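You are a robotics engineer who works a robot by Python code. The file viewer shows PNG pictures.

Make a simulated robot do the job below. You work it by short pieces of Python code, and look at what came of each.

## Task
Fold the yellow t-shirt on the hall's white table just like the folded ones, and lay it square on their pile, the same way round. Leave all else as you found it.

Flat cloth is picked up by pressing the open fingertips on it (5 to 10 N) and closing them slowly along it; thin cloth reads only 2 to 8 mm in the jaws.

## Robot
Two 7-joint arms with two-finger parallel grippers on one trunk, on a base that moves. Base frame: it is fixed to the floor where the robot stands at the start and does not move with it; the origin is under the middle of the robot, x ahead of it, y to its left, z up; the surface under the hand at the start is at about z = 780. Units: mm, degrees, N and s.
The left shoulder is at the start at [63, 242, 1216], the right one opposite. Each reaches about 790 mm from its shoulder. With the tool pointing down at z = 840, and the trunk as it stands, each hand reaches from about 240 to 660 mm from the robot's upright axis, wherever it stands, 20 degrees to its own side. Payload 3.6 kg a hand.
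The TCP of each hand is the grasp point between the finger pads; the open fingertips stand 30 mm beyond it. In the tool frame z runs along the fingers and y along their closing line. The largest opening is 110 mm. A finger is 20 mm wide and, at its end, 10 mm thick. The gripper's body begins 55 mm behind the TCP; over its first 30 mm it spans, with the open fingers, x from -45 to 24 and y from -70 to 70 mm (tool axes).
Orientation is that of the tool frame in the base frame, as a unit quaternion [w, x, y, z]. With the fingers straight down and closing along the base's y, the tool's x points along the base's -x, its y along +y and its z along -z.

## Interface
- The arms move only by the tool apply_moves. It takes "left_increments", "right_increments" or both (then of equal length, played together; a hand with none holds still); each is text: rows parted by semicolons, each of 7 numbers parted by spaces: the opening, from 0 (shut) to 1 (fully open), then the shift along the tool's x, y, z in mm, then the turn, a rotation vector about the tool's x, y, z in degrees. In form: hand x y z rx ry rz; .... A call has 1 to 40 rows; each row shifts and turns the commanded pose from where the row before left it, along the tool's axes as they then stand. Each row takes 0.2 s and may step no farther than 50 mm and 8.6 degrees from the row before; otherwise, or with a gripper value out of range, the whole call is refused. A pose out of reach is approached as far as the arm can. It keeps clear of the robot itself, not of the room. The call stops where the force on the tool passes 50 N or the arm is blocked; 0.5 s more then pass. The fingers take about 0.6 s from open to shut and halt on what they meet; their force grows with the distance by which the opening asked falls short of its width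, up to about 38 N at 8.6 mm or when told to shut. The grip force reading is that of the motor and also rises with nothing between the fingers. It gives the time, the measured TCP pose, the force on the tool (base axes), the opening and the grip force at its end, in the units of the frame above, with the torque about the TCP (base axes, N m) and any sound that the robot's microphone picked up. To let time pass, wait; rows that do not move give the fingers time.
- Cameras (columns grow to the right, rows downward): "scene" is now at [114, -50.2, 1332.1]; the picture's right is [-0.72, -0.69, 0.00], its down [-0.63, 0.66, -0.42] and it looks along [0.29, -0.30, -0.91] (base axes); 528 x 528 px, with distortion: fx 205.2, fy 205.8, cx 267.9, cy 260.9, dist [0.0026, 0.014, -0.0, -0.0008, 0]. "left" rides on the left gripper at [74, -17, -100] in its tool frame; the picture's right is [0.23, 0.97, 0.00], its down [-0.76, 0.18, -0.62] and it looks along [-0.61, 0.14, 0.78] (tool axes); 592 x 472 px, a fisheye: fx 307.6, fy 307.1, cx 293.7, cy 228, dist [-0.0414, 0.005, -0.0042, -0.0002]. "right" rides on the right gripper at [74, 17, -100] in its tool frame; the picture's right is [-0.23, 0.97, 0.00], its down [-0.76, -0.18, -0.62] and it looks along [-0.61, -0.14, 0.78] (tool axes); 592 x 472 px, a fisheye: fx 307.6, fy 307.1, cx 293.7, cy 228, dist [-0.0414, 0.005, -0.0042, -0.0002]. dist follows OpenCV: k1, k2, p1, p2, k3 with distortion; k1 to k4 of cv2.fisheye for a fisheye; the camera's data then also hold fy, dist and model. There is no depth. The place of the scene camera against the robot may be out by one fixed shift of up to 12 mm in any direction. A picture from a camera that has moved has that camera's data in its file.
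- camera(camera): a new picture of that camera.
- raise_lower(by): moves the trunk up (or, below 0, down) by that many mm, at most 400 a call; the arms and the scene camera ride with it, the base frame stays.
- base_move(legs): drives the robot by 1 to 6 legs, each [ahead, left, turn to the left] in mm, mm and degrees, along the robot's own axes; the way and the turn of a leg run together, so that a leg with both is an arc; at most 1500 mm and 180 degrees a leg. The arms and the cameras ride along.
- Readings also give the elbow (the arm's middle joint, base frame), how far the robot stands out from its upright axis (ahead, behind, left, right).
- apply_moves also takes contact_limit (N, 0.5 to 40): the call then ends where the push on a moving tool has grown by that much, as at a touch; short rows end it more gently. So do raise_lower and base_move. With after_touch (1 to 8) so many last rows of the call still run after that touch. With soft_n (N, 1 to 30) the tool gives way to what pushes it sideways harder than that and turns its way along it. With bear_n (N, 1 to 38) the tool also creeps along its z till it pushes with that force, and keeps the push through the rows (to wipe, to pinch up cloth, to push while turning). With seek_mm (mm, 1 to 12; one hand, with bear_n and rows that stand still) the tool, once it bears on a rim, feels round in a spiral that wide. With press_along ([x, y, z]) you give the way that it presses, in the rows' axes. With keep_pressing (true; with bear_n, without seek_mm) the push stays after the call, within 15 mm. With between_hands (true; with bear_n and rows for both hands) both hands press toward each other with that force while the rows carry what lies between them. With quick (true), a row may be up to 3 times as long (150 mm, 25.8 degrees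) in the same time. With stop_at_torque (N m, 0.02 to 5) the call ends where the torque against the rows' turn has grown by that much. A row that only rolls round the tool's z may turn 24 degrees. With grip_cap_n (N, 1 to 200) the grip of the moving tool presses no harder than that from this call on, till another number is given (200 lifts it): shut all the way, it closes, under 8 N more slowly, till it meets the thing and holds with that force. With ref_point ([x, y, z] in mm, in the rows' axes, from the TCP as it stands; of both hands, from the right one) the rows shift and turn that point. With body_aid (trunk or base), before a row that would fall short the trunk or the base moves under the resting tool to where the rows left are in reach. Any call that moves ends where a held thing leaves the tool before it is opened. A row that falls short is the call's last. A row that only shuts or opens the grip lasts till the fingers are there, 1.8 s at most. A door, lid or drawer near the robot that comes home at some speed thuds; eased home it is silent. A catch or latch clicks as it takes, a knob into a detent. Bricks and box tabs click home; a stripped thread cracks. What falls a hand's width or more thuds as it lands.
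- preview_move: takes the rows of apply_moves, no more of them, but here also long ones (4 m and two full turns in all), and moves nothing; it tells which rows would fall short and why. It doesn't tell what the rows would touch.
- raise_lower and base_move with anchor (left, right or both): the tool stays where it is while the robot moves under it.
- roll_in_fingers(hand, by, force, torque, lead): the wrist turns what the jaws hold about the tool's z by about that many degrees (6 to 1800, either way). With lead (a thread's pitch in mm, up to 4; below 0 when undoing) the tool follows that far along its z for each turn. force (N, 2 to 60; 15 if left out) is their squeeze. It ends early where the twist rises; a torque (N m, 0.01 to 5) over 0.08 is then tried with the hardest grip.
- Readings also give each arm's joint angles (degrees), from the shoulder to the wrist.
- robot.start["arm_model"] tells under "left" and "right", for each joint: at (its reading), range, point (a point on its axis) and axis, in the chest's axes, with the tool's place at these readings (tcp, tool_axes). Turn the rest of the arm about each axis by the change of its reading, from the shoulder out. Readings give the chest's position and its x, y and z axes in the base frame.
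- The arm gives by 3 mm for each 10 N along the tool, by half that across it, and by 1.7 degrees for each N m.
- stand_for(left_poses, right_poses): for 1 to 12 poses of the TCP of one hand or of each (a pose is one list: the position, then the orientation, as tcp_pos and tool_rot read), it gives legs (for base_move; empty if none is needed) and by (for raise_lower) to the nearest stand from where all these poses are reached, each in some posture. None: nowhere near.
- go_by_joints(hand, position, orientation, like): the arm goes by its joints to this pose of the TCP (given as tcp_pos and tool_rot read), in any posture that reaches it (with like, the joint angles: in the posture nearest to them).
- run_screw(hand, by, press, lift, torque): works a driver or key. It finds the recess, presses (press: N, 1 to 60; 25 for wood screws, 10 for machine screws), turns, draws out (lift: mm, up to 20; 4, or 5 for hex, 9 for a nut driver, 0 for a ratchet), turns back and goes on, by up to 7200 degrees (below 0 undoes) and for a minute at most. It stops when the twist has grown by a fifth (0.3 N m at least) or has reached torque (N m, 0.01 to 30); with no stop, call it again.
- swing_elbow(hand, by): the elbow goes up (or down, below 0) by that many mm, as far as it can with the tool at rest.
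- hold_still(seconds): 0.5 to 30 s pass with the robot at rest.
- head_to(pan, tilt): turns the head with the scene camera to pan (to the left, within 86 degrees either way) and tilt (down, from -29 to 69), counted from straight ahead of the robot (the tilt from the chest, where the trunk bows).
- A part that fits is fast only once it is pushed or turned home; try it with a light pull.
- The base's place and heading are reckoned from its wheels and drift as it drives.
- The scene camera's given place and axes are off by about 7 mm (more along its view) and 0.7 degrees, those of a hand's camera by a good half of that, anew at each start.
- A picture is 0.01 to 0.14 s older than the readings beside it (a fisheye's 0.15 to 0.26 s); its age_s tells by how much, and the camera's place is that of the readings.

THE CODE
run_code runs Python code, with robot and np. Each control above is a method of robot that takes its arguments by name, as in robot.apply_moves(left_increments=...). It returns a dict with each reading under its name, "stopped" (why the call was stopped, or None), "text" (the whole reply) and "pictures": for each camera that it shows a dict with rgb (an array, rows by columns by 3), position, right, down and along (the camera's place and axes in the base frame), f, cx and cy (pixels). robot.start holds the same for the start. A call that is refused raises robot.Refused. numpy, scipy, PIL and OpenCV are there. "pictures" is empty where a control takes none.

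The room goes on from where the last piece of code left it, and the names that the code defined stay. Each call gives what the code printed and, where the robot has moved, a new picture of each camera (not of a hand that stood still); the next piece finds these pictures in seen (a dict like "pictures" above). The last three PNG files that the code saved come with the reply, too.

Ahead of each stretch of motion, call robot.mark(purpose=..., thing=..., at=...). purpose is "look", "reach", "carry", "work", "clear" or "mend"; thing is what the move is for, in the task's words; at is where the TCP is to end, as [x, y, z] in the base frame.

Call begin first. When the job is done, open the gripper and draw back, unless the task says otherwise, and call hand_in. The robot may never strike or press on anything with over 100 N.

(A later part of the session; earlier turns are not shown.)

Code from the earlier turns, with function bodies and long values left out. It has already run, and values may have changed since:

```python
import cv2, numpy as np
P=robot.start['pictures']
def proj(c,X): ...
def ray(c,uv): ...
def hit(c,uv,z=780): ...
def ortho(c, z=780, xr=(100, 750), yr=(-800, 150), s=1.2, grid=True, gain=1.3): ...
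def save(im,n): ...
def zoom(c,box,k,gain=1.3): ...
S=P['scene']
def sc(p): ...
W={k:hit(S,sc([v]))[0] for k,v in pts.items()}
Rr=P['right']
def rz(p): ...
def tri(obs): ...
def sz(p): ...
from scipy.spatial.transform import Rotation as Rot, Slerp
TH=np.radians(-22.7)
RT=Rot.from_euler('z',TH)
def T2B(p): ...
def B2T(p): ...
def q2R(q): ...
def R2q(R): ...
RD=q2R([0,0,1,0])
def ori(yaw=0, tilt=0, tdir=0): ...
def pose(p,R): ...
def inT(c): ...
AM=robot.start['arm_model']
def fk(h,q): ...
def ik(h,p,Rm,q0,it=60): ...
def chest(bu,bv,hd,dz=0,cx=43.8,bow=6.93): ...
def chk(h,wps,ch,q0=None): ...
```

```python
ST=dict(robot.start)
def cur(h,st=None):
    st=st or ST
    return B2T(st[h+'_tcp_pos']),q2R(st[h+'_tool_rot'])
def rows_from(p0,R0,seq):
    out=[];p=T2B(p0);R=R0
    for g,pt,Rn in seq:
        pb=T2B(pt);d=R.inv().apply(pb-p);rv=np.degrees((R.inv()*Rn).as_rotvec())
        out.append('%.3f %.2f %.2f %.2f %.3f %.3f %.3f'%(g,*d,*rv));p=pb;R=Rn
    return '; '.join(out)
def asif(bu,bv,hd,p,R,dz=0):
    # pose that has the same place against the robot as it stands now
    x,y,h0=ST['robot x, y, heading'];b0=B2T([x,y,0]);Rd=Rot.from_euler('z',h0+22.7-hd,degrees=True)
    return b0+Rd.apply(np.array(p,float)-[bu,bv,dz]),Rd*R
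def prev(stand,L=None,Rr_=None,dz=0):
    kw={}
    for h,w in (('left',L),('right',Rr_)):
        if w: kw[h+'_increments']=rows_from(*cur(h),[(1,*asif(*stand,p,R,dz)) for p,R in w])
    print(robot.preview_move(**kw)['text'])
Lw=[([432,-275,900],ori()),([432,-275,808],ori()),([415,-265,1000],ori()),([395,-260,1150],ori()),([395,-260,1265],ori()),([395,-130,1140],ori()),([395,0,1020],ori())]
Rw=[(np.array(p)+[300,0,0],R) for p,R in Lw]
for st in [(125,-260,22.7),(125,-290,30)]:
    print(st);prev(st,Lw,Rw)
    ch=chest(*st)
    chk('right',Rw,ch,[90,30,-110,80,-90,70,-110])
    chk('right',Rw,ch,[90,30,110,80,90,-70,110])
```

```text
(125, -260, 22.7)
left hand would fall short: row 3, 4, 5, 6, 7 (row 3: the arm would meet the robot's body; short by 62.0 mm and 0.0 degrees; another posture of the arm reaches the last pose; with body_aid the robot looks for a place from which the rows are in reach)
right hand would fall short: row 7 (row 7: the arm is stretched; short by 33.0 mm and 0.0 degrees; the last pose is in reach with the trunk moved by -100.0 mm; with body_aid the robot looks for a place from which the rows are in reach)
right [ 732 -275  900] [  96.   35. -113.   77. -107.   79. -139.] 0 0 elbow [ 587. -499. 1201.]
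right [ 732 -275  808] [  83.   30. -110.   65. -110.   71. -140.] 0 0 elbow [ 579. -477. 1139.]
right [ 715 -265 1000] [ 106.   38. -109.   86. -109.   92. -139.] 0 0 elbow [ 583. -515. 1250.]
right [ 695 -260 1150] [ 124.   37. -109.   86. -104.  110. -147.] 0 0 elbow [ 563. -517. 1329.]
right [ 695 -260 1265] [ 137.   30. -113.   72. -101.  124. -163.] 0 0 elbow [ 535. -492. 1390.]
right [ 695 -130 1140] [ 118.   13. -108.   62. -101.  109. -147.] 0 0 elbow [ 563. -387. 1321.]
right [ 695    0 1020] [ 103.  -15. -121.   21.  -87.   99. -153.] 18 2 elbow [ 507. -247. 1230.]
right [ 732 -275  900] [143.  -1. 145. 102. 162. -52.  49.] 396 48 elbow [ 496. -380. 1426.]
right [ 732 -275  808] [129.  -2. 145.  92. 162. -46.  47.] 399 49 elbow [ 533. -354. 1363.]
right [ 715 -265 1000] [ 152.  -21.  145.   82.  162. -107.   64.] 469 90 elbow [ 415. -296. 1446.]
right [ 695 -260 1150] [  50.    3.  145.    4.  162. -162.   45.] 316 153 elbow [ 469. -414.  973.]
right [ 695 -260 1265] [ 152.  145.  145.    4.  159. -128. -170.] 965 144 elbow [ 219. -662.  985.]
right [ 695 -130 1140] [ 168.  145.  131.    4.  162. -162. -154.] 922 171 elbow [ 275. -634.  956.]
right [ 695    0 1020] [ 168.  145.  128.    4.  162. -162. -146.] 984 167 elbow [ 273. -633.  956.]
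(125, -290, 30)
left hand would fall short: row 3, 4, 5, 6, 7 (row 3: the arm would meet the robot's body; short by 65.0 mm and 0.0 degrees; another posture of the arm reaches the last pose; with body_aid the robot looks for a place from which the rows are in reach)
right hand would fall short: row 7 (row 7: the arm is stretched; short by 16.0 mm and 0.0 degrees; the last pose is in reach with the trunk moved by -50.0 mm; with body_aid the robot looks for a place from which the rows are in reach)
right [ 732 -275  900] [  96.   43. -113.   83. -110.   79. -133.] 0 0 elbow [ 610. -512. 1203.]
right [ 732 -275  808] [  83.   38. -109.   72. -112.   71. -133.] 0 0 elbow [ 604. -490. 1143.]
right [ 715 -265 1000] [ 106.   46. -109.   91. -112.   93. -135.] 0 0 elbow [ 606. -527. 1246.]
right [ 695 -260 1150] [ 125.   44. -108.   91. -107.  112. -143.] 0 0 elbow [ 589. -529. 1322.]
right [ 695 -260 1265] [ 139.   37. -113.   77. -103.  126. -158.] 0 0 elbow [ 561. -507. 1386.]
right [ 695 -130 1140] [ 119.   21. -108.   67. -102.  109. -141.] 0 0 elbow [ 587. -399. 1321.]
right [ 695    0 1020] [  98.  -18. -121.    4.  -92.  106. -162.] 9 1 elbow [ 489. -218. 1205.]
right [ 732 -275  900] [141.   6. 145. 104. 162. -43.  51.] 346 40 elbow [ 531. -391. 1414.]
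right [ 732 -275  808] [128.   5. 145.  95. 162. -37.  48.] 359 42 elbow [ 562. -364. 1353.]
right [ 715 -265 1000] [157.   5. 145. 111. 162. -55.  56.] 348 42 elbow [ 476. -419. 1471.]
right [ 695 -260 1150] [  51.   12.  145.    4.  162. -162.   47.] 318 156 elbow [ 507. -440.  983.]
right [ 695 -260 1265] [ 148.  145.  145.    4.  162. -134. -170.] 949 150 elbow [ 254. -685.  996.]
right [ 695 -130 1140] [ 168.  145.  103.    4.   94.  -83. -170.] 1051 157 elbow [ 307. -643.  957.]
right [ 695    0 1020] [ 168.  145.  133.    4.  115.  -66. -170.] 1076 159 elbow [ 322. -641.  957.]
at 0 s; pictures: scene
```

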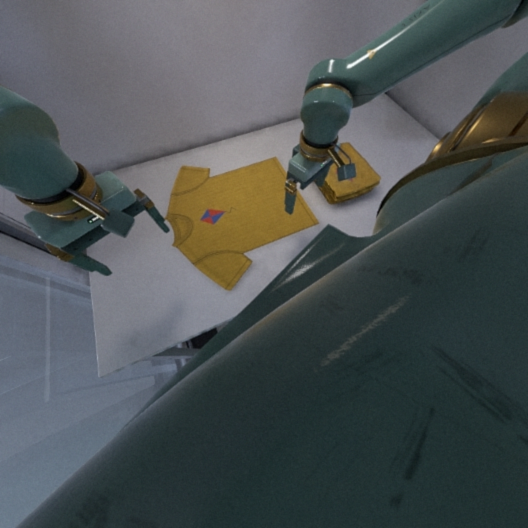

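```python
def mk(u0,v0,v1,tl=0):
    Lw=[([432,-275,900],ori()),([432,-275,808],ori()),([(432+u0)/2,(v0-275)/2,1000],ori(0,tl/2)),([u0,v0,1150],ori(0,tl)),([u0,v0,1265],ori(0,tl)),([u0-10,(v0+v1)/2,1265-(v1-v0)/2],ori(0,tl)),([u0-20,v1,1265-(v1-v0)],ori(0,tl))]
    return Lw,[(np.array(p)+[300,0,0],R) for p,R in Lw]
import re
def short(t): return re.sub(r'; with body_aid[^)]*','',t)
def prev(stand,L=None,Rr_=None,dz=0):
    kw={}
    for h,w in (('left',L),('right',Rr_)):
        if w: kw[h+'_increments']=rows_from(*cur(h),[(1,*asif(*stand,p,R,dz)) for p,R in w])
    print(short(robot.preview_move(**kw)['text']))
for st,a in [((100,-260,22.7),(432,-230,-60)),((80,-260,22.7),(432,-230,-60)),((110,-340,35),(432,-230,-40)),((120,-380,45),(420,-230,-20)),((120,-340,45),(420,-230,-20)),((100,-340,35),(415,-230,-40))]:
    print(st,a);prev(st,*mk(*a))
```

```text
(100, -260, 22.7) (432, -230, -60)
right hand would fall short: row 5, 6, 7 (row 5: joint 7 at its end (1 is at the shoulder); short by 34.0 mm and 0.0 degrees; the last pose is in reach with the trunk moved by -100.0 mm)
(80, -260, 22.7) (432, -230, -60)
right hand would fall short: row 5, 6, 7 (row 5: joint 7 at its end (1 is at the shoulder); short by 71.0 mm and 0.0 degrees; no clear posture reaches the last pose from here; it does with the base 100.0 mm ahead and 0.0 to the left; it does with the tool turned by [11.0, -28.0, 0.0] degrees about the base axes)
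(110, -340, 35) (432, -230, -40)
right hand would fall short: row 7 (row 7: the arm is stretched; short by 43.0 mm and 0.0 degrees; the last pose is in reach with the trunk moved by -150.0 mm)
(120, -380, 45) (420, -230, -20)
left hand would fall short: row 7 (row 7: joint 7 at its end (1 is at the shoulder); short by 49.0 mm and 1.0 degrees; another posture of the arm reaches the last pose)
right hand would fall short: row 7 (row 7: the arm is stretched; short by 10.0 mm and 0.0 degrees; the last pose is in reach with the trunk moved by -50.0 mm)
(120, -340, 45) (420, -230, -20)
every row is in reach
(100, -340, 35) (415, -230, -40)
right hand would fall short: row 7 (row 7: the arm is stretched; short by 29.0 mm and 0.0 degrees; the last pose is in reach with the trunk moved by -100.0 mm)
at 0 s; pictures: scene
```

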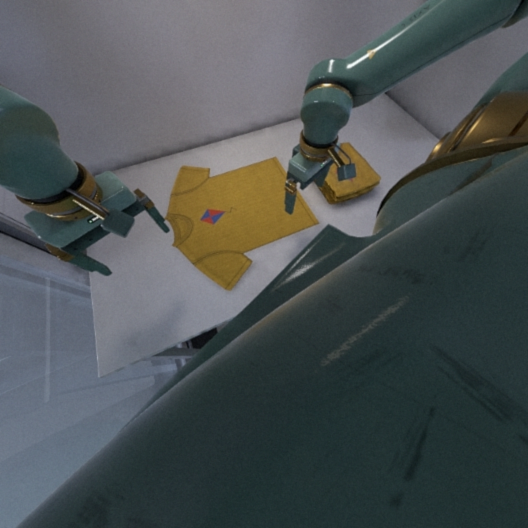

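```python
def upd(r):
    for k,v in r.items():
        if k not in('pictures','text'): ST[k]=v
    return r
def base_now():
    x,y,h=ST['robot x, y, heading'];b=B2T([x,y,0]);return b[0],b[1],h+22.7
def leg_to(bu,bv,hd):
    u,v,h=base_now();d=Rot.from_euler('z',-h,degrees=True).apply([bu-u,bv-v,0])[:2];t=np.radians(hd-h)
    if abs(t)>1e-4:
        V=np.array([[np.sin(t),-(1-np.cos(t))],[1-np.cos(t),np.sin(t)]])/t;d=np.linalg.solve(V,d)
    return [round(float(d[0]),1),round(float(d[1]),1),round(float(hd-h),1)]
def rep():
    for h in('left','right'):
        p,R=cur(h);M=(RT.inv()*R).as_matrix()
        print(h,p.round(1),'z',M[:,2].round(2),'y',M[:,1].round(2),'F',ST[h+'_contact_force'],'w',ST[h+'_grip_width'],'ff',ST[h+'_finger_force'],ST[h+'_joint angles'])
    print('base',np.round(base_now(),1),'chest',B2T(ST['chest position']).round(),'stopped',ST['stopped'],'t',ST['t'])
def mark(p,thing,at): robot.mark(purpose=p,thing=thing,at=[float(round(x)) for x in T2B(at)])
mark('reach','hem of the yellow t-shirt',[732,-275,810])
l=leg_to(118,-340,45);print(l)
r=upd(robot.base_move(legs=[l]));print(r['text'])
r=upd(robot.head_to(pan=-22,tilt=55));rep()
```

```text
[-92.9, -350.8, 22.4]
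t: 6.4
left_tcp_pos: [374.2, -114.0, 1020.2]
left_tool_rot: [0.004, -0.111, 0.994, 0.001]
left_contact_force: [0.2, -0.2, -0.4]
left_torque: [0.03, 0.03, -0.01]
left_grip_width: 110.0
left_finger_force: 0.1
left_joint angles: [125.7, 3.9, -123.1, 100.9, -82.0, 67.9, -118.0]
left_elbow: [252.1, 107.0, 1353.1]
right_tcp_pos: [337.0, -496.5, 950.5]
right_tool_rot: [-0.003, -0.115, 0.993, 0.003]
right_contact_force: [0.1, 0.3, 0.2]
right_torque: [-0.03, 0.01, 0.02]
right_grip_width: 110.0
right_finger_force: 0.0
right_joint angles: [-9.0, 105.2, -9.9, 137.1, -118.9, 72.2, -150.2]
right_elbow: [199.0, -707.9, 1282.9]
trunk travel left (down, up): [-332.0, 431.0]
robot x, y, heading: [-34.0, -200.4, 13.0]
stands out: [470.0, 310.0, 310.0, 620.0]
chest position: [11.8, -193.5, 1218.4]
chest axes: [[0.9677, 0.2215, -0.1207], [-0.2231, 0.9748, 0.0002], [0.1177, 0.0267, 0.9927]]
head pan, tilt: [-46.4, 65.2]
stops so far: 1
stopped in leg 1: the robot was blocked (the scanner: something stands in the base's way); the commanded pose is now the measured one
left [ 389.2   39.2 1020.2] z [ 0.01  0.01 -1.  ] y [-0.58  0.81  0.  ] F [0.3, 0.0, -0.3] w 110.0 ff 0.1 [125.7, 3.9, -123.1, 100.9, -82.0, 67.9, -118.0]
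right [ 502.5 -328.   950.5] z [-0.01  0.   -1.  ] y [-0.59  0.81  0.01] F [0.0, 0.4, 0.2] w 110.0 ff 0.1 [-9.0, 105.2, -9.9, 137.1, -118.9, 72.2, -150.2]
base [  46.  -198.1   35.7] chest [  86. -174. 1218.] stopped None t 7.7
at 8 s; pictures: scene, right, left
```

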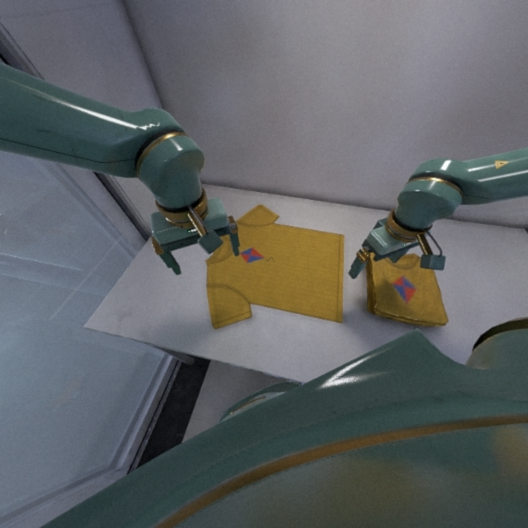

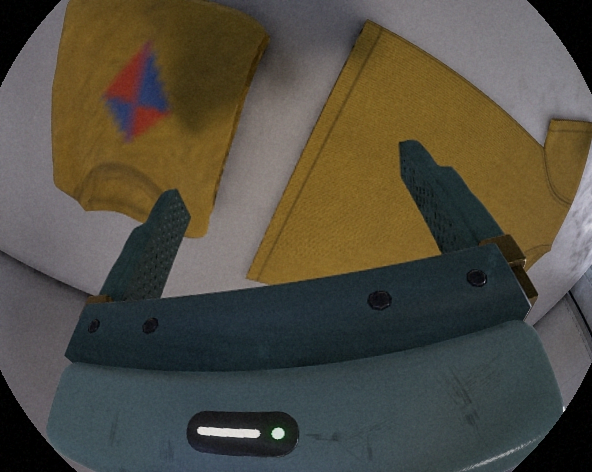

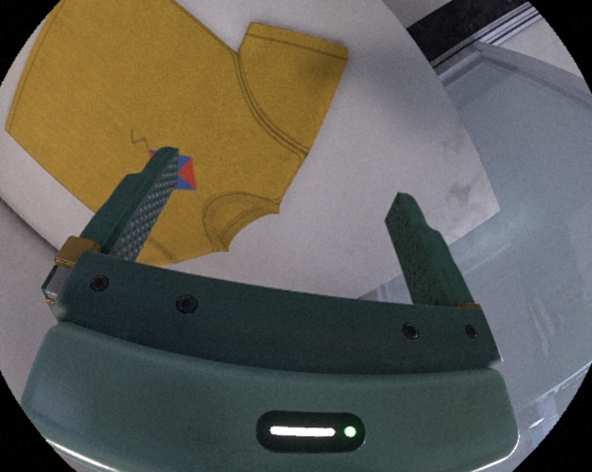

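```python
P2=dict(seen)
save(zoom(seen['scene'],(100,280,528,480),3,1.8),'a.png')
save(ortho(inT(seen['scene']),xr=(200,950),yr=(-700,400),s=1.1),'b.png')
save(ortho(inT(seen['right']),z=835,xr=(380,720),yr=(-620,-280),s=3),'c.png')
def sf(L=None,R=None):
    kw={}
    if L: kw['left_poses']=[pose(*x) for x in L]
    if R: kw['right_poses']=[pose(*x) for x in R]
    r=robot.stand_for(**kw)
    if r['legs'] is None: return None
    u,v,h=base_now()
    for a,b,t in r['legs']:
        d=Rot.from_euler('z',h,degrees=True).apply([a,b,0]);u+=d[0];v+=d[1];h+=t
    return np.round([u,v,h]),r['by']
print(sf([([432,-275,808],ori())],[([732,-275,808],ori())]))
for v in (-700,-600,-500,-400,-300,-200,-100,0,100,200):
    print(v,sf([([750,v+170,808],ori())],[([750,v-170,808],ori())]),sf([([820,v+170,808],ori())],[([820,v-170,808],ori())]))
```

```text
(array([ 107., -154.,    6.]), -100.0)
-700 None None
-600 None None
-500 None None
-400 None None
-300 None None
-200 None None
-100 None None
0 (array([141.,  55.,   6.]), -100.0) None
100 (array([141.,  55.,   6.]), -100.0) None
200 (array([141.,  55.,   6.]), -100.0) None
at 8 s; pictures: scene, a.png, b.png, c.png
```

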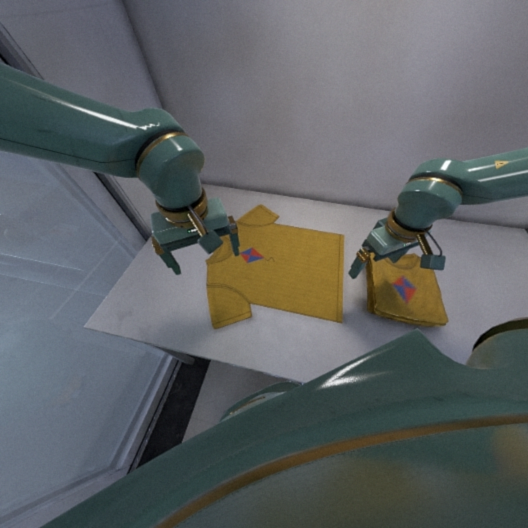

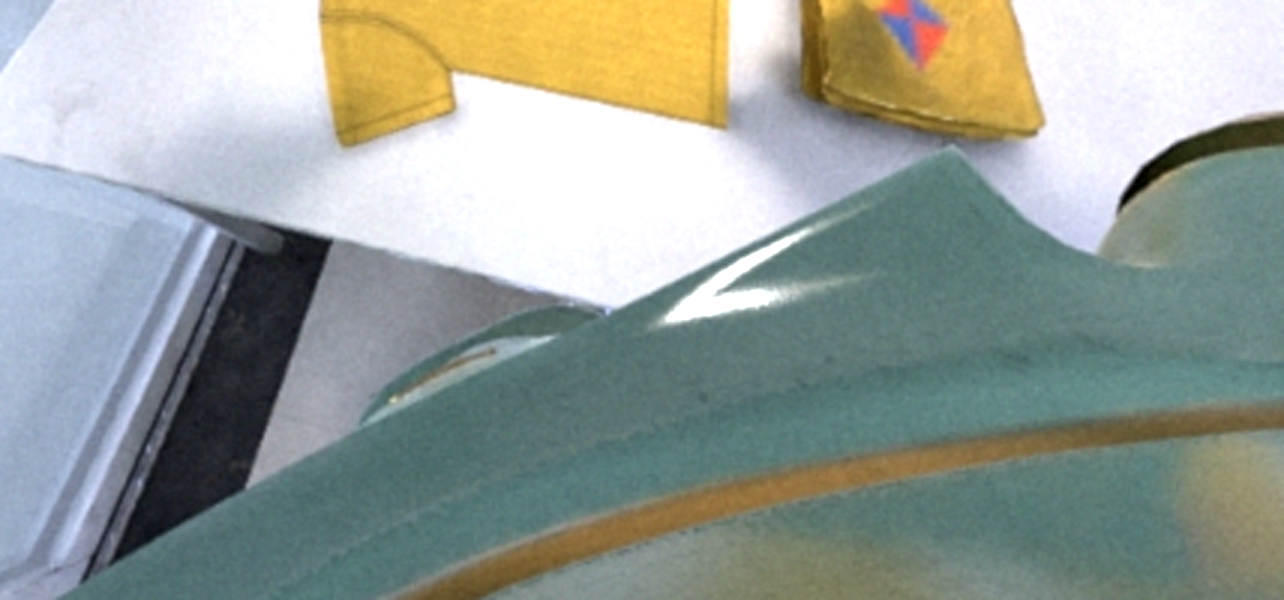

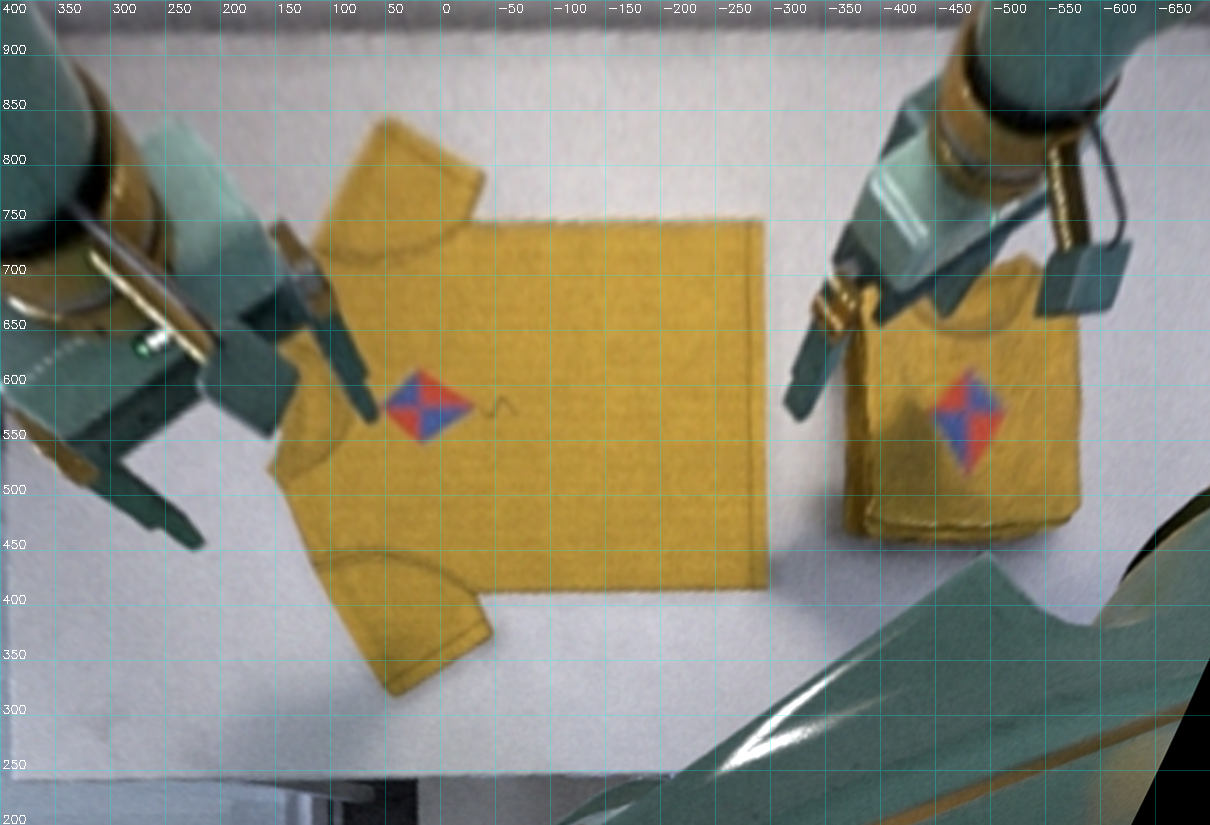

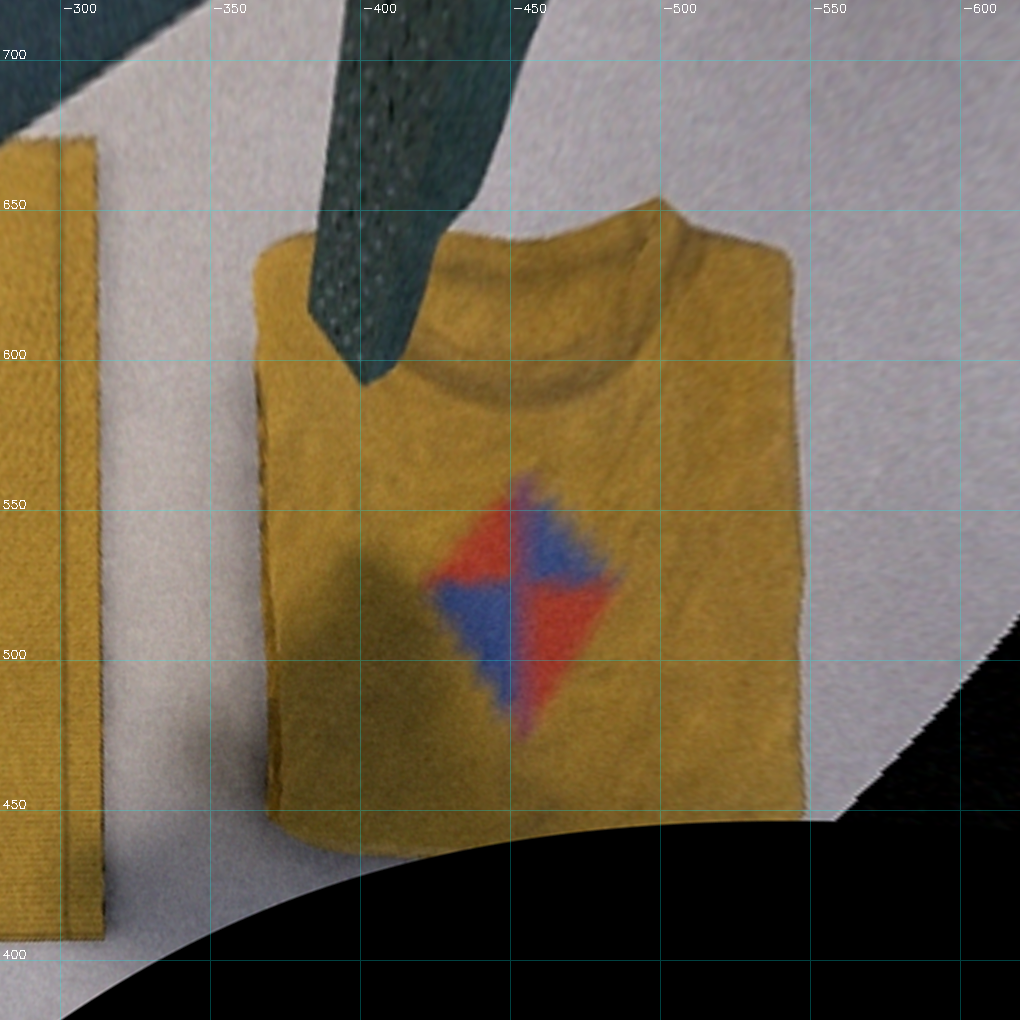

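```python
import time
def probe(bu,bv,hd):
    Rh=Rot.from_euler('z',hd,degrees=True);b=np.array([bu,bv,0.])
    def P_(x,y,z): return (b+Rh.apply([x,y,z]),ori(hd))
    L=[P_(620,200,1000),P_(300,-120,1000),P_(330,560,1000)]
    R=[P_(620,-200,1000),P_(300,120,1000),P_(330,-560,1000)]
    return sf(L,R)
t0=time.time()
for hd in (-24,6,36):
  for bv in (-400,-300,-200,-100,0,100):
    print(hd,bv,[probe(bu,bv,hd) for bu in (40,130)])
print(time.time()-t0)
```

```text
-24 -400 [None, None]
-24 -300 [None, None]
-24 -200 [(array([ 107., -154.,  -24.]), 100.0), (array([ 107., -154.,  -24.]), -100.0)]
-24 -100 [(array([ 63., -93., -24.]), -100.0), (array([124., -50., -24.]), -100.0)]
-24 0 [(array([ 80.,  11., -24.]), -100.0), (array([141.,  55., -24.]), -100.0)]
-24 100 [(array([ 37.,  72., -24.]), -100.0), None]
6 -400 [None, None]
6 -300 [None, None]
6 -200 [(array([   2., -137.,    6.]), -200.0), (array([ 107., -154.,    6.]), -100.0)]
6 -100 [(array([ 63., -93.,   6.]), -100.0), (array([124., -50.,   6.]), -100.0)]
6 0 [(array([80., 11.,  6.]), -100.0), (array([141.,  55.,   6.]), -100.0)]
6 100 [(array([ -7., 133.,   6.]), -200.0), None]
36 -400 [None, None]
36 -300 [None, None]
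36 -200 [(array([  46., -198.,   36.]), -100.0), (array([ 107., -154.,   36.]), -100.0)]
36 -100 [(array([ 63., -93.,  36.]), -100.0), (array([124., -50.,  36.]), -100.0)]
36 0 [(array([80., 11., 36.]), -100.0), (array([80., 11., 36.]), -100.0)]
36 100 [(array([ -7., 133.,  36.]), -200.0), None]
6.735607862472534
at 8 s; pictures: scene
```

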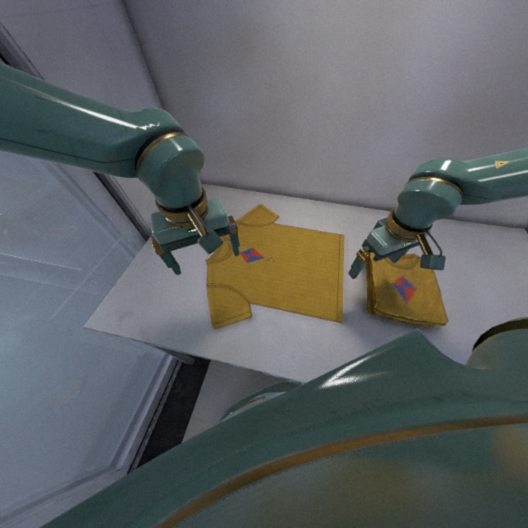

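```python
mark('look','what blocks the base on the right',cur('right')[0])
r=upd(robot.head_to(pan=-86,tilt=35))
P3=r['pictures']
c=robot.camera(camera='scene')['pictures']['scene'];print(inT(c)['position'],inT(c)['along'])
save(zoom(c,(0,0,528,528),2,1.5),'a.png')
```

```text
[ 170.46858474 -241.4156615  1378.8       ] [ 0.52178216 -0.63037084 -0.5748    ]
at 9 s; pictures: scene, a.png
```

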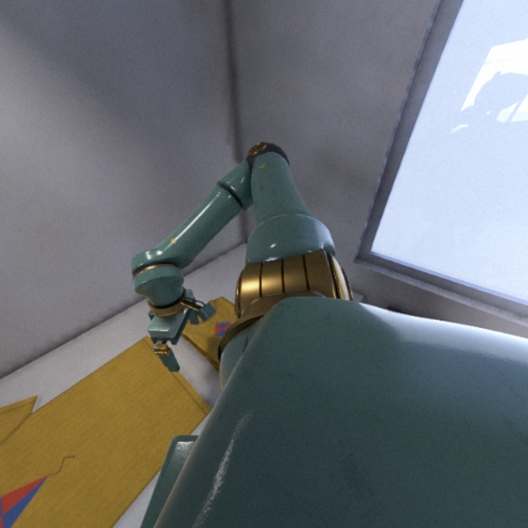

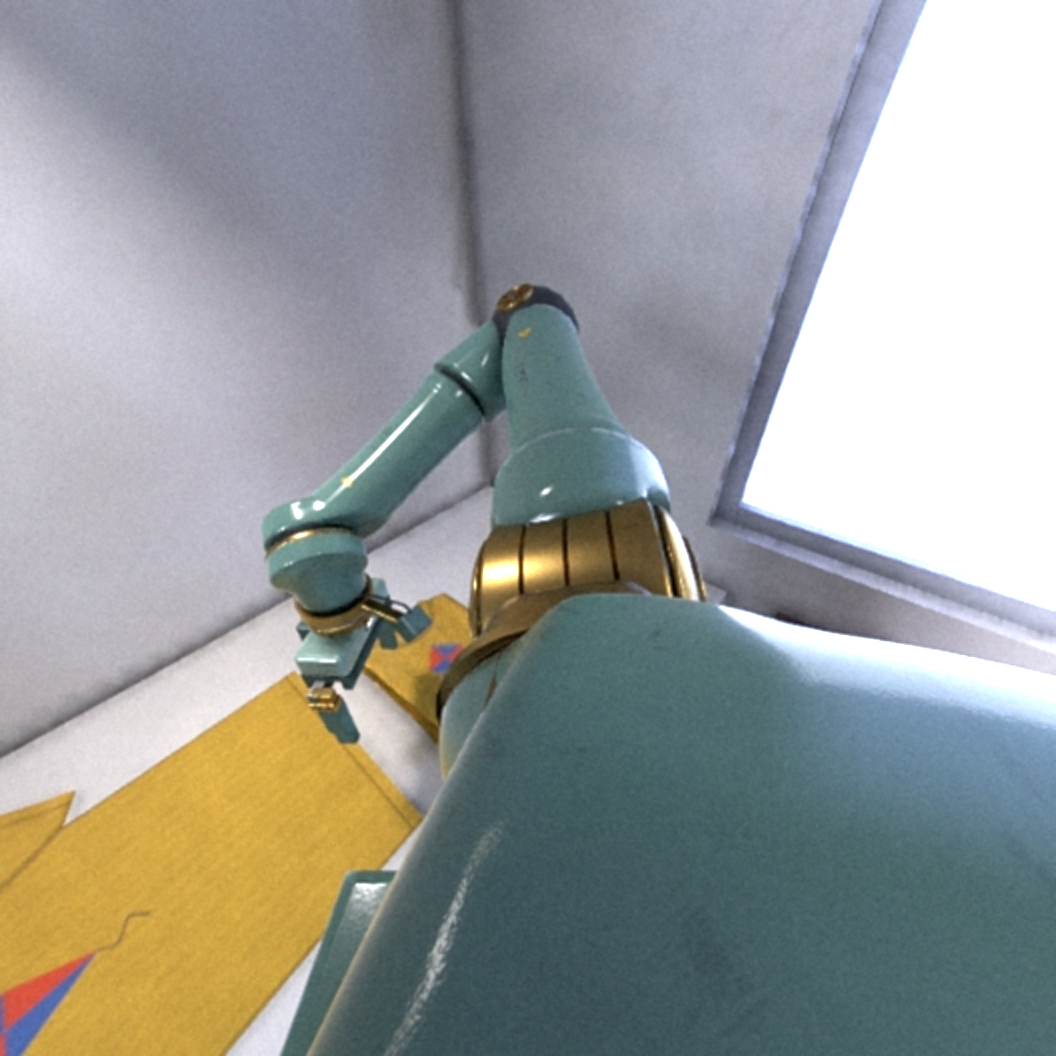

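```python
c=inT(P2['scene'])
print('floor',hit(c,[(180,363),(130,472),(210,360),(182,444)],0).round())
print('table',hit(c,[(84,325),(150,240),(210,358)],780).round())
print(hit(inT(P3['scene']) if 'scene' in P3 else c,[(246,243),(363,299)],780).round())
def mk(u0,v0,v1,tl=0,tr=0,top=1265):
    out=[]
    for du,t in ((0,tl),(300,tr)):
        out.append([([432+du,-275,900],ori()),([432+du,-275,808],ori()),([(432+u0)/2+du,(v0-275)/2,1000],ori(0,t/2)),([u0+du,v0,1150],ori(0,t)),([u0+du,v0,top],ori(0,t)),([u0+du-10,(v0+v1)/2,top-(v1-v0)/2],ori(0,t)),([u0+du-20,v1,top-(v1-v0)],ori(0,t))])
    return out
for st,a in [((125,-175,15),(432,-220,0,0,15)),((110,-175,10),(425,-220,0,0,20)),((125,-175,5),(425,-220,0,0,15)),((110,-175,20),(432,-210,0,0,15)),((125,-175,20),(432,-200,30,-10,15))]:
    print(st,a);prev(st,*mk(*a))
```

```text
floor [[ 263.  412.    0.]
 [-189.  416.    0.]
 [ 319.  246.    0.]
 [ -56.  231.    0.]]
table [[246. 389. 780.]
 [560. 386. 780.]
 [246.  23. 780.]]
[[ 627.   45.  780.]
 [ 502. -357.  780.]]
(125, -175, 15) (432, -220, 0, 0, 15)
every row is in reach
(110, -175, 10) (425, -220, 0, 0, 20)
every row is in reach
(125, -175, 5) (425, -220, 0, 0, 15)
right hand would fall short: row 7 (row 7: joint 2 at its end (1 is at the shoulder); short by 21.0 mm and 0.0 degrees; the last pose is in reach with the trunk moved by -100.0 mm)
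(110, -175, 20) (432, -210, 0, 0, 15)
left hand would fall short: row 1, 2 (row 1: joint 2 at its end (1 is at the shoulder); short by 6.0 mm and 1.0 degrees; another posture of the arm reaches the last pose)
(125, -175, 20) (432, -200, 30, -10, 15)
left hand would fall short: row 2 (row 2: the arm would meet the robot's body; short by 6.0 mm and 0.0 degrees; another posture of the arm reaches the last pose)
at 9 s; pictures: scene
```

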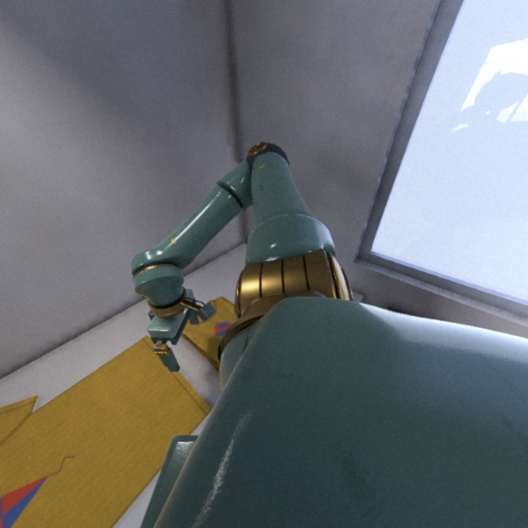

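```python
mark('reach','hem of the yellow t-shirt',[732,-275,810])
l=leg_to(122,-172,14);print(l)
r=upd(robot.base_move(legs=[l]));print(r['stopped'])
r=upd(robot.head_to(pan=0,tilt=55));rep()
```

```text
[80.4, -8.4, -21.7]
None
left [ 529.7  -77.7 1020.2] z [ 0.01  0.   -1.  ] y [-0.24  0.97  0.  ] F [-0.1, 0.1, -0.3] w 110.0 ff 0.1 [125.7, 3.9, -123.1, 100.9, -82.0, 67.9, -118.0]
right [ 499.6 -460.8  950.4] z [-0.01  0.01 -1.  ] y [-0.25  0.97  0.01] F [0.1, 0.2, 0.2] w 110.0 ff 0.1 [-9.0, 105.2, -9.9, 137.1, -118.9, 72.2, -150.2]
base [ 124.4 -175.4   14.3] chest [ 169. -163. 1219.] stopped None t 13.3
at 13 s; pictures: scene, right, left
```

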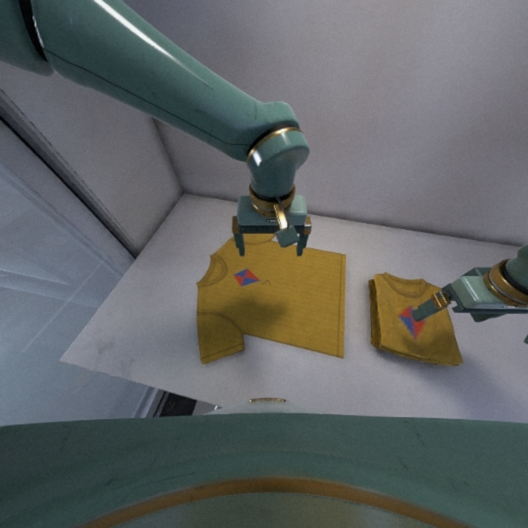

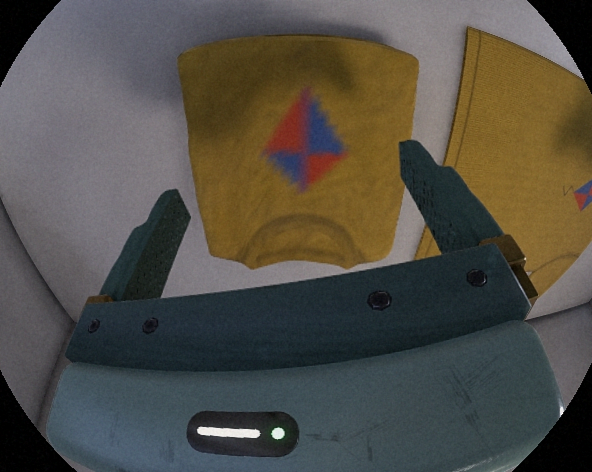

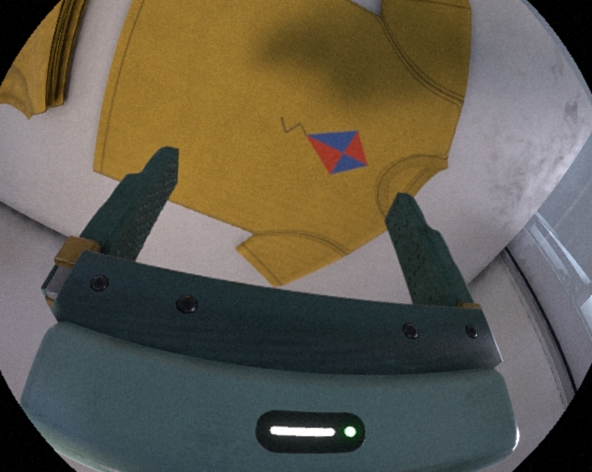

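```python
P4=dict(seen)
save(ortho(inT(seen['right']),z=835,xr=(380,720),yr=(-620,-280),s=3),'a.png')
save(ortho(inT(seen['left']),z=781,xr=(300,880),yr=(-450,200),s=1.8),'b.png')
save(zoom(seen['left'],(0,0,130,130),8,2),'c.png')
print('R',hit(inT(seen['right']),[(468,27)],781).round(1))
print('L',hit(inT(seen['left']),[(93,169)],781).round(1))
print('S',hit(inT(seen['scene']),[(343.5,357.5),(345.5,254)],781).round(1))
print(tri([(inT(seen['right']),(347,268)),(inT(seen['left']),(29,118))]))
```

```text
R [[ 398.6 -299.   781. ]]
L [[ 740.8 -297.7  781. ]]
S [[ 413.4 -299.5  781. ]
 [ 747.8 -294.9  781. ]]
(array([ 664.13234402, -399.56493426,  824.08566677]), [np.float64(2.6), np.float64(2.1)])
at 13 s; pictures: a.png, b.png, c.png
```

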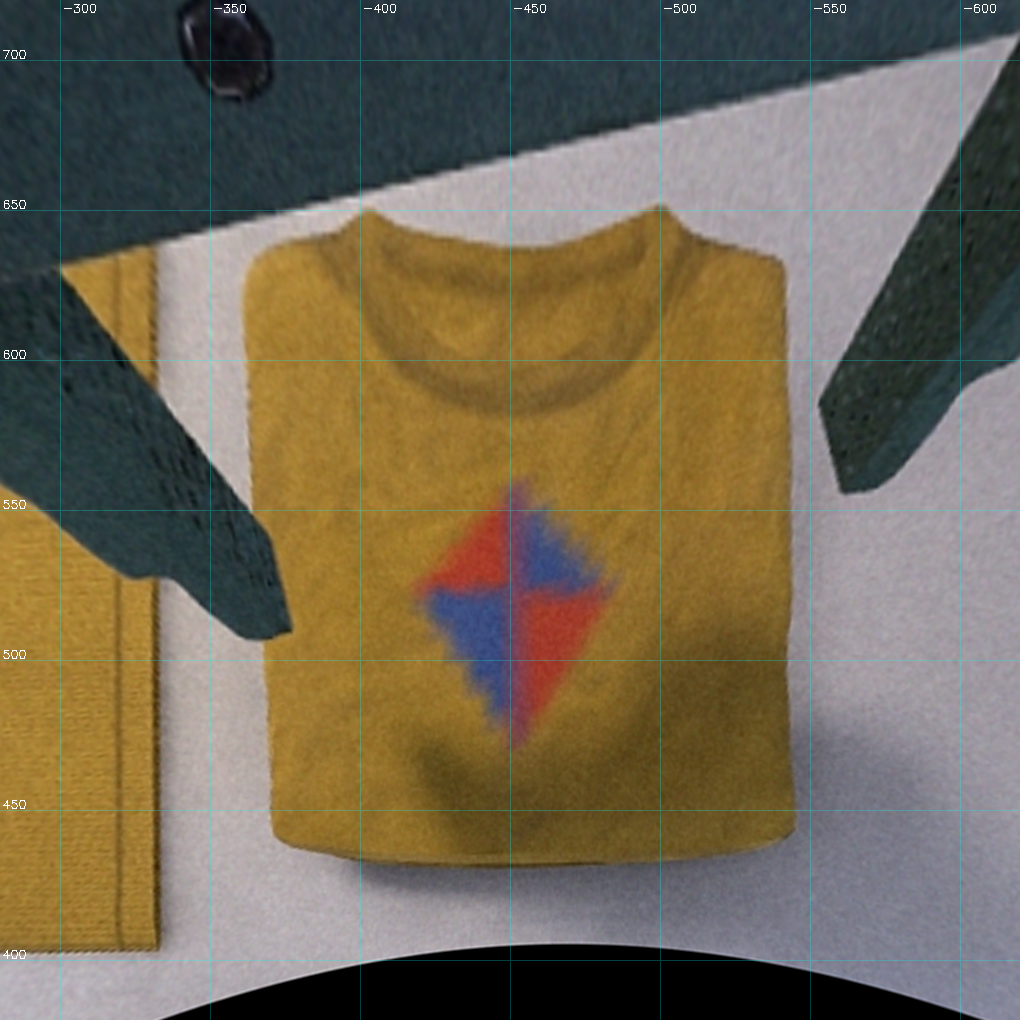

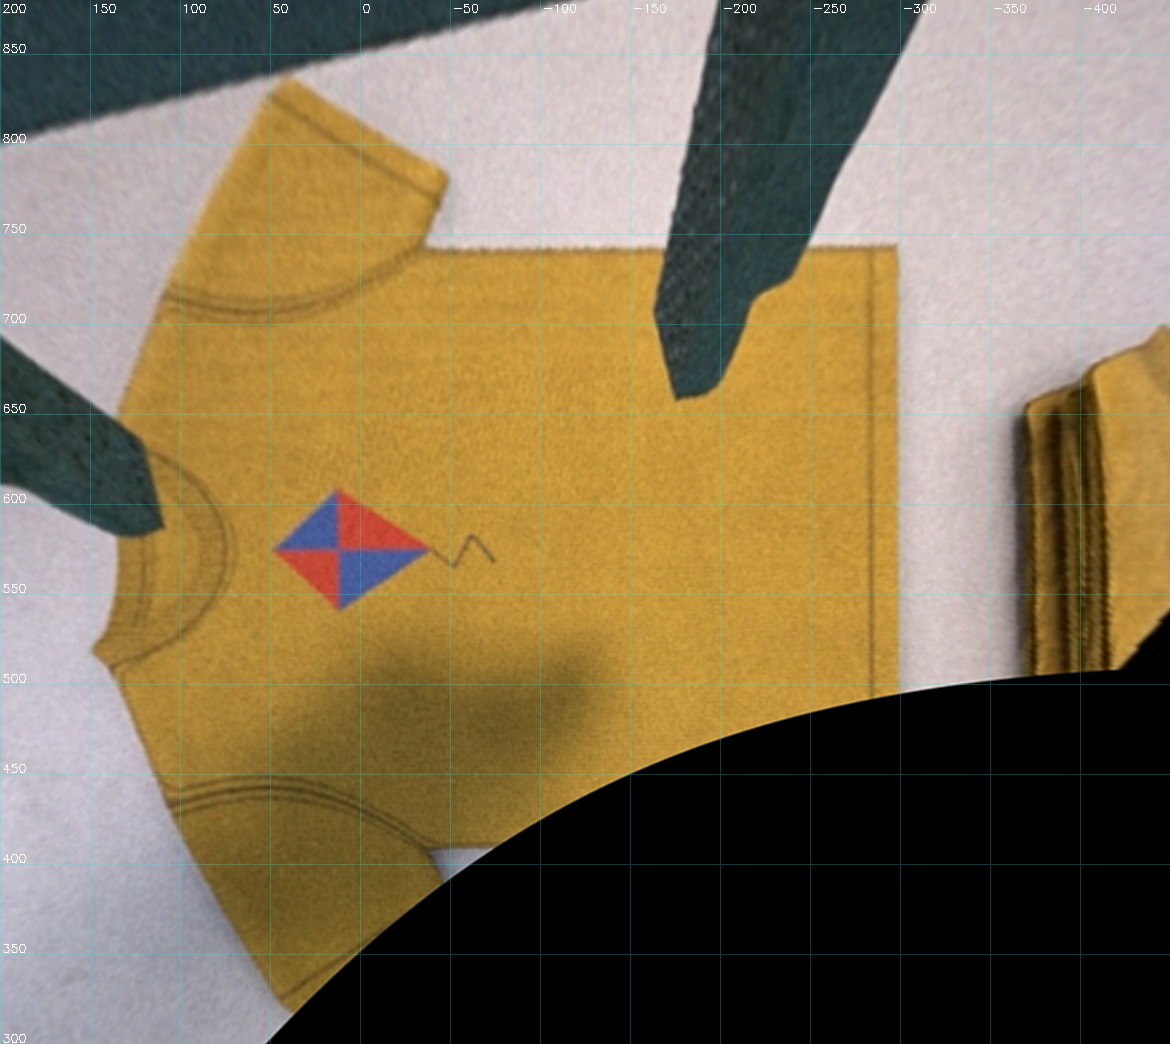

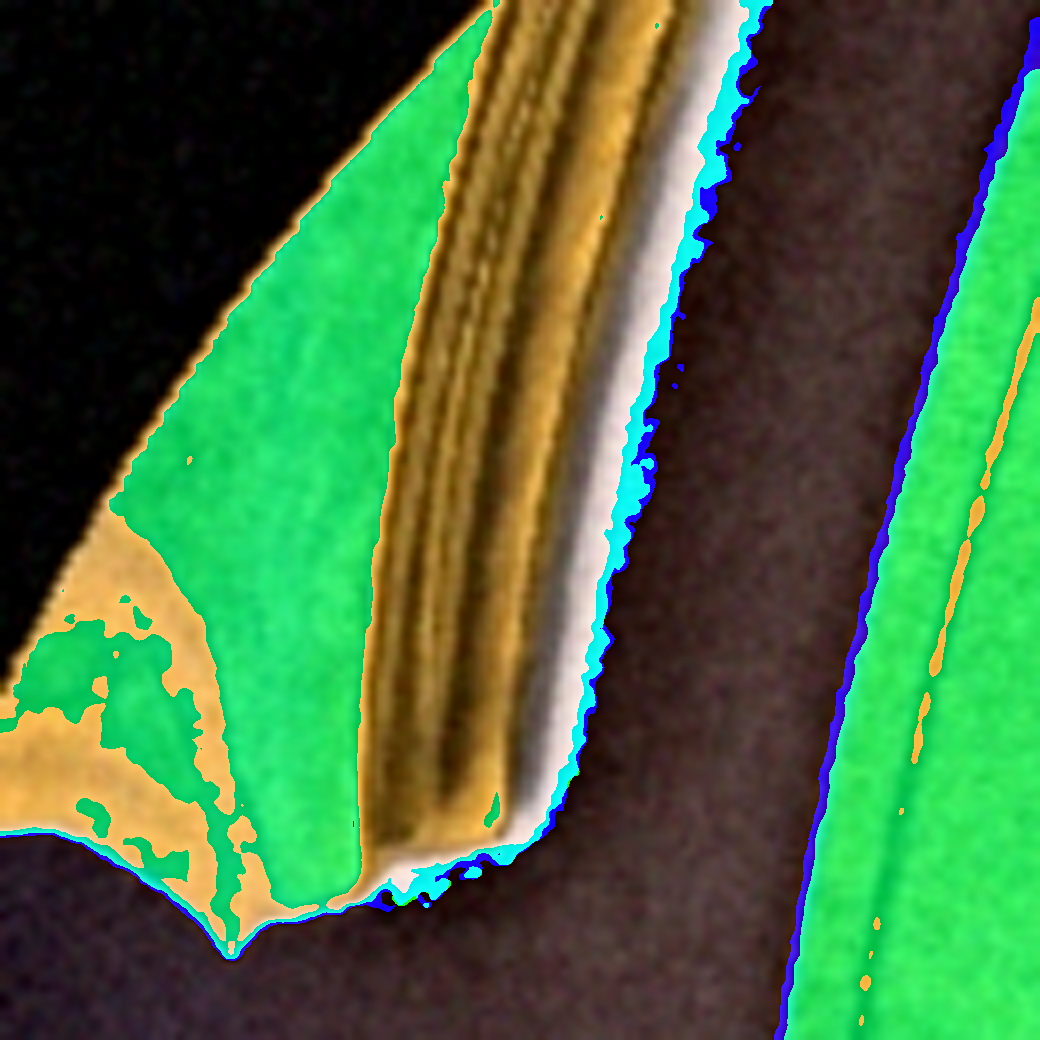

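```python
from scipy.interpolate import PchipInterpolator
def zoom(c,box,k,gain=1.3):
    im=c['rgb'][box[1]:box[3],box[0]:box[2]]
    return np.clip(cv2.resize(im,None,fx=k,fy=k,interpolation=cv2.INTER_CUBIC)*float(gain),0,255).astype(np.uint8)
G={'left':1.0,'right':1.0}
def plan(L=None,R=None,step=30,ang=6.5,n=None,ease=0.6):
    # waypoints (p,R,g) in the table frame; a smooth path through them, both hands in step
    H={h:[(cur(h)[0],cur(h)[1],G[h])]+list(w) for h,w in(('left',L),('right',R)) if w}
    m=len(next(iter(H.values())))
    seg=[max(max(np.linalg.norm(np.array(w[i+1][0],float)-w[i][0])/step,np.degrees((w[i][1].inv()*w[i+1][1]).magnitude())/ang,0.3) for w in H.values()) for i in range(m-1)]
    s=np.r_[0,np.cumsum(seg)];N=n or max(2,int(np.ceil(s[-1]*(1+0.35*ease))))
    t=np.arange(1,N+1)/N;t=((1-ease)*t+ease*(3*t*t-2*t**3))*s[-1];t[-1]=s[-1];t=np.minimum(t,s[-1])
    out={}
    for h,w in H.items():
        ps=PchipInterpolator(s,np.array([x[0] for x in w],float))(t)
        Rs=Slerp(s,Rot.concatenate([x[1] for x in w]))(t);gs=np.interp(t,s,[x[2] for x in w])
        out[h]=[(gs[i],ps[i],Rs[i]) for i in range(N)]
    return out
def incs(pl): return {h+'_increments':rows_from(*cur(h),q) for h,q in pl.items()}
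def pv(pl):
    t=short(robot.preview_move(**incs(pl))['text']);print(len(next(iter(pl.values()))),'rows:',t);return 'fall short' not in t
def elb(): print('elbows',B2T(ST['left_elbow']).round(),B2T(ST['right_elbow']).round())
def go(pl,check=True,**kw):
    if check and not pv(pl): print('NOT RUN');return None
    r=upd(robot.apply_moves(**incs(pl),**kw))
    for h,q in pl.items(): G[h]=q[-1][0]
    ex=[l for l in r['text'].split('\n') if not re.match(r'(t|left_\w+.*|right_\w+.*|trunk tr.*|robot x.*|stands out|chest \w+|head pan.*):',l)]
    if ex: print(ex)
    rep();elb();return r
mark('reach','hem corners of the yellow t-shirt',[722,-263,810])
pl=plan(L=[([450,-215,930],ori(4),.65),([425,-263,835],ori(),.455)],R=[([660,-320,925],ori(4),.65),([722,-263,835],ori(),.455)],step=36)
r=go(pl)
```

```text
12 rows: right hand would fall short: row 9, 10, 11, 12 (row 9: joint 1, 2 at its end (1 is at the shoulder); short by 17.0 mm and 1.0 degrees; another posture of the arm reaches the last pose)
NOT RUN
at 13 s; pictures: scene
```

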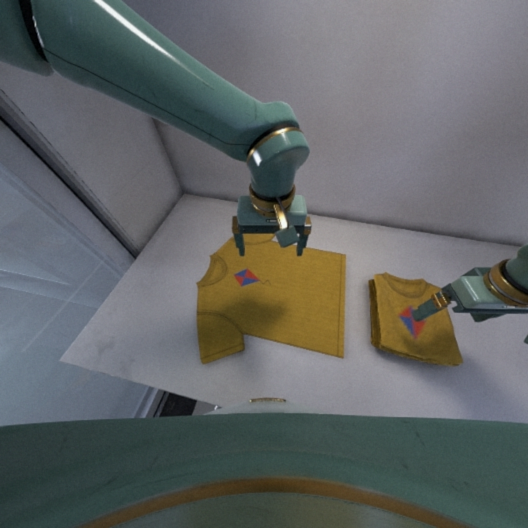

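```python
for mid in ([610,-362,893],[560,-370,895],[540,-340,890],[560,-330,870]):
    pl=plan(L=[([470,-190,930],ori(7),.7),([425,-263,835],ori(),.455)],R=[(mid,ori(7),.7),([722,-263,835],ori(),.455)],step=36)
    print(mid);pv(pl)
    pl=plan(R=[(mid,ori(7),.7),([722,-263,835],ori(),.455),([722,-263,808],ori(),.455),([722,-290,1265],ori(0,15),.455)],step=40,ease=0)
    pv(pl)
```

```text
[610, -362, 893]
11 rows: right hand would fall short: row 8, 9, 10, 11 (row 8: joint 1, 2 at its end (1 is at the shoulder); short by 24.0 mm and 1.0 degrees; another posture of the arm reaches the last pose)
21 rows: right hand would fall short: row 6, 7, 8, 9, 10, 11, 12, 13, 14, 15, 16 (row 6: joint 1, 2 at its end (1 is at the shoulder); short by 14.0 mm and 0.0 degrees; another posture of the arm reaches the last pose)
[560, -370, 895]
13 rows: right hand would fall short: row 9, 10, 11, 12, 13 (row 9: joint 1, 2 at its end (1 is at the shoulder); short by 5.0 mm and 0.0 degrees; another posture of the arm reaches the last pose)
21 rows: right hand would fall short: row 6, 7, 8, 9, 10, 11, 12, 13, 14, 15, 16 (row 6: joint 1, 2 at its end (1 is at the shoulder); short by 24.0 mm and 1.0 degrees; another posture of the arm reaches the last pose)
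[540, -340, 890]
13 rows: right hand would fall short: row 9, 10, 11, 12, 13 (row 9: joint 1, 2 at its end (1 is at the shoulder); short by 24.0 mm and 1.0 degrees; another posture of the arm reaches the last pose)
21 rows: right hand would fall short: row 6, 7, 8, 9, 10, 11, 12, 13, 14, 15, 16 (row 6: joint 1, 2 at its end (1 is at the shoulder); short by 18.0 mm and 0.0 degrees; another posture of the arm reaches the last pose)
[560, -330, 870]
12 rows: right hand would fall short: row 8, 9, 10, 11, 12 (row 8: joint 1, 2 at its end (1 is at the shoulder); short by 28.0 mm and 1.0 degrees; another posture of the arm reaches the last pose)
21 rows: right hand would fall short: row 6, 7, 8, 9, 10, 11, 12, 13, 14, 15, 16 (row 6: joint 1, 2 at its end (1 is at the shoulder); short by 26.0 mm and 1.0 degrees; another posture of the arm reaches the last pose)
at 13 s; pictures: scene
```

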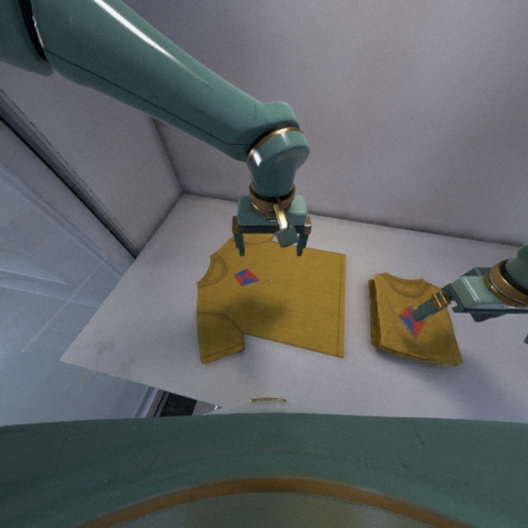

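```python
def chn(): return np.array(ST['chest position']),np.array(ST['chest axes']).T
ch=chn()
q1=chk('right',[([715,-275,900],ori())],ch,[96,35,-113,77,-107,79,-139])
q0=np.array(ST['right_joint angles'])
for t in np.linspace(0,1,9):
    x,R_,ax,pt=fk('right',q0+(q1-q0)*t);print(B2T(ch[1]@x+ch[0]).round(),B2T(ch[1]@R_[:,2]).round(2),B2T(ch[1]@pt[3]+ch[0]).round())
```

```text
right [ 715 -275  900] [  95.   36. -112.   79. -110.   80. -146.] 0 0 elbow [ 545. -483. 1198.]
[ 500. -461.  951.] [-0.01  0.01 -1.  ] [ 366. -675. 1283.]
[ 518. -471.  929.] [-0.01  0.1  -0.99] [ 348. -689. 1239.]
[ 535. -461.  902.] [-0.04  0.2  -0.98] [ 348. -688. 1192.]
[ 552. -432.  875.] [-0.07  0.29 -0.95] [ 367. -675. 1150.]
[ 572. -391.  855.] [-0.12  0.34 -0.93] [ 399. -649. 1121.]
[ 596. -347.  845.] [-0.16  0.33 -0.93] [ 441. -614. 1110.]
[ 625. -309.  847.] [-0.17  0.27 -0.95] [ 484. -573. 1120.]
[ 664. -284.  863.] [-0.12  0.15 -0.98] [ 521. -528. 1151.]
[ 715. -275.  900.] [ 0. -0. -1.] [ 545. -483. 1198.]
at 13 s; pictures: none, as the robot has not moved
```

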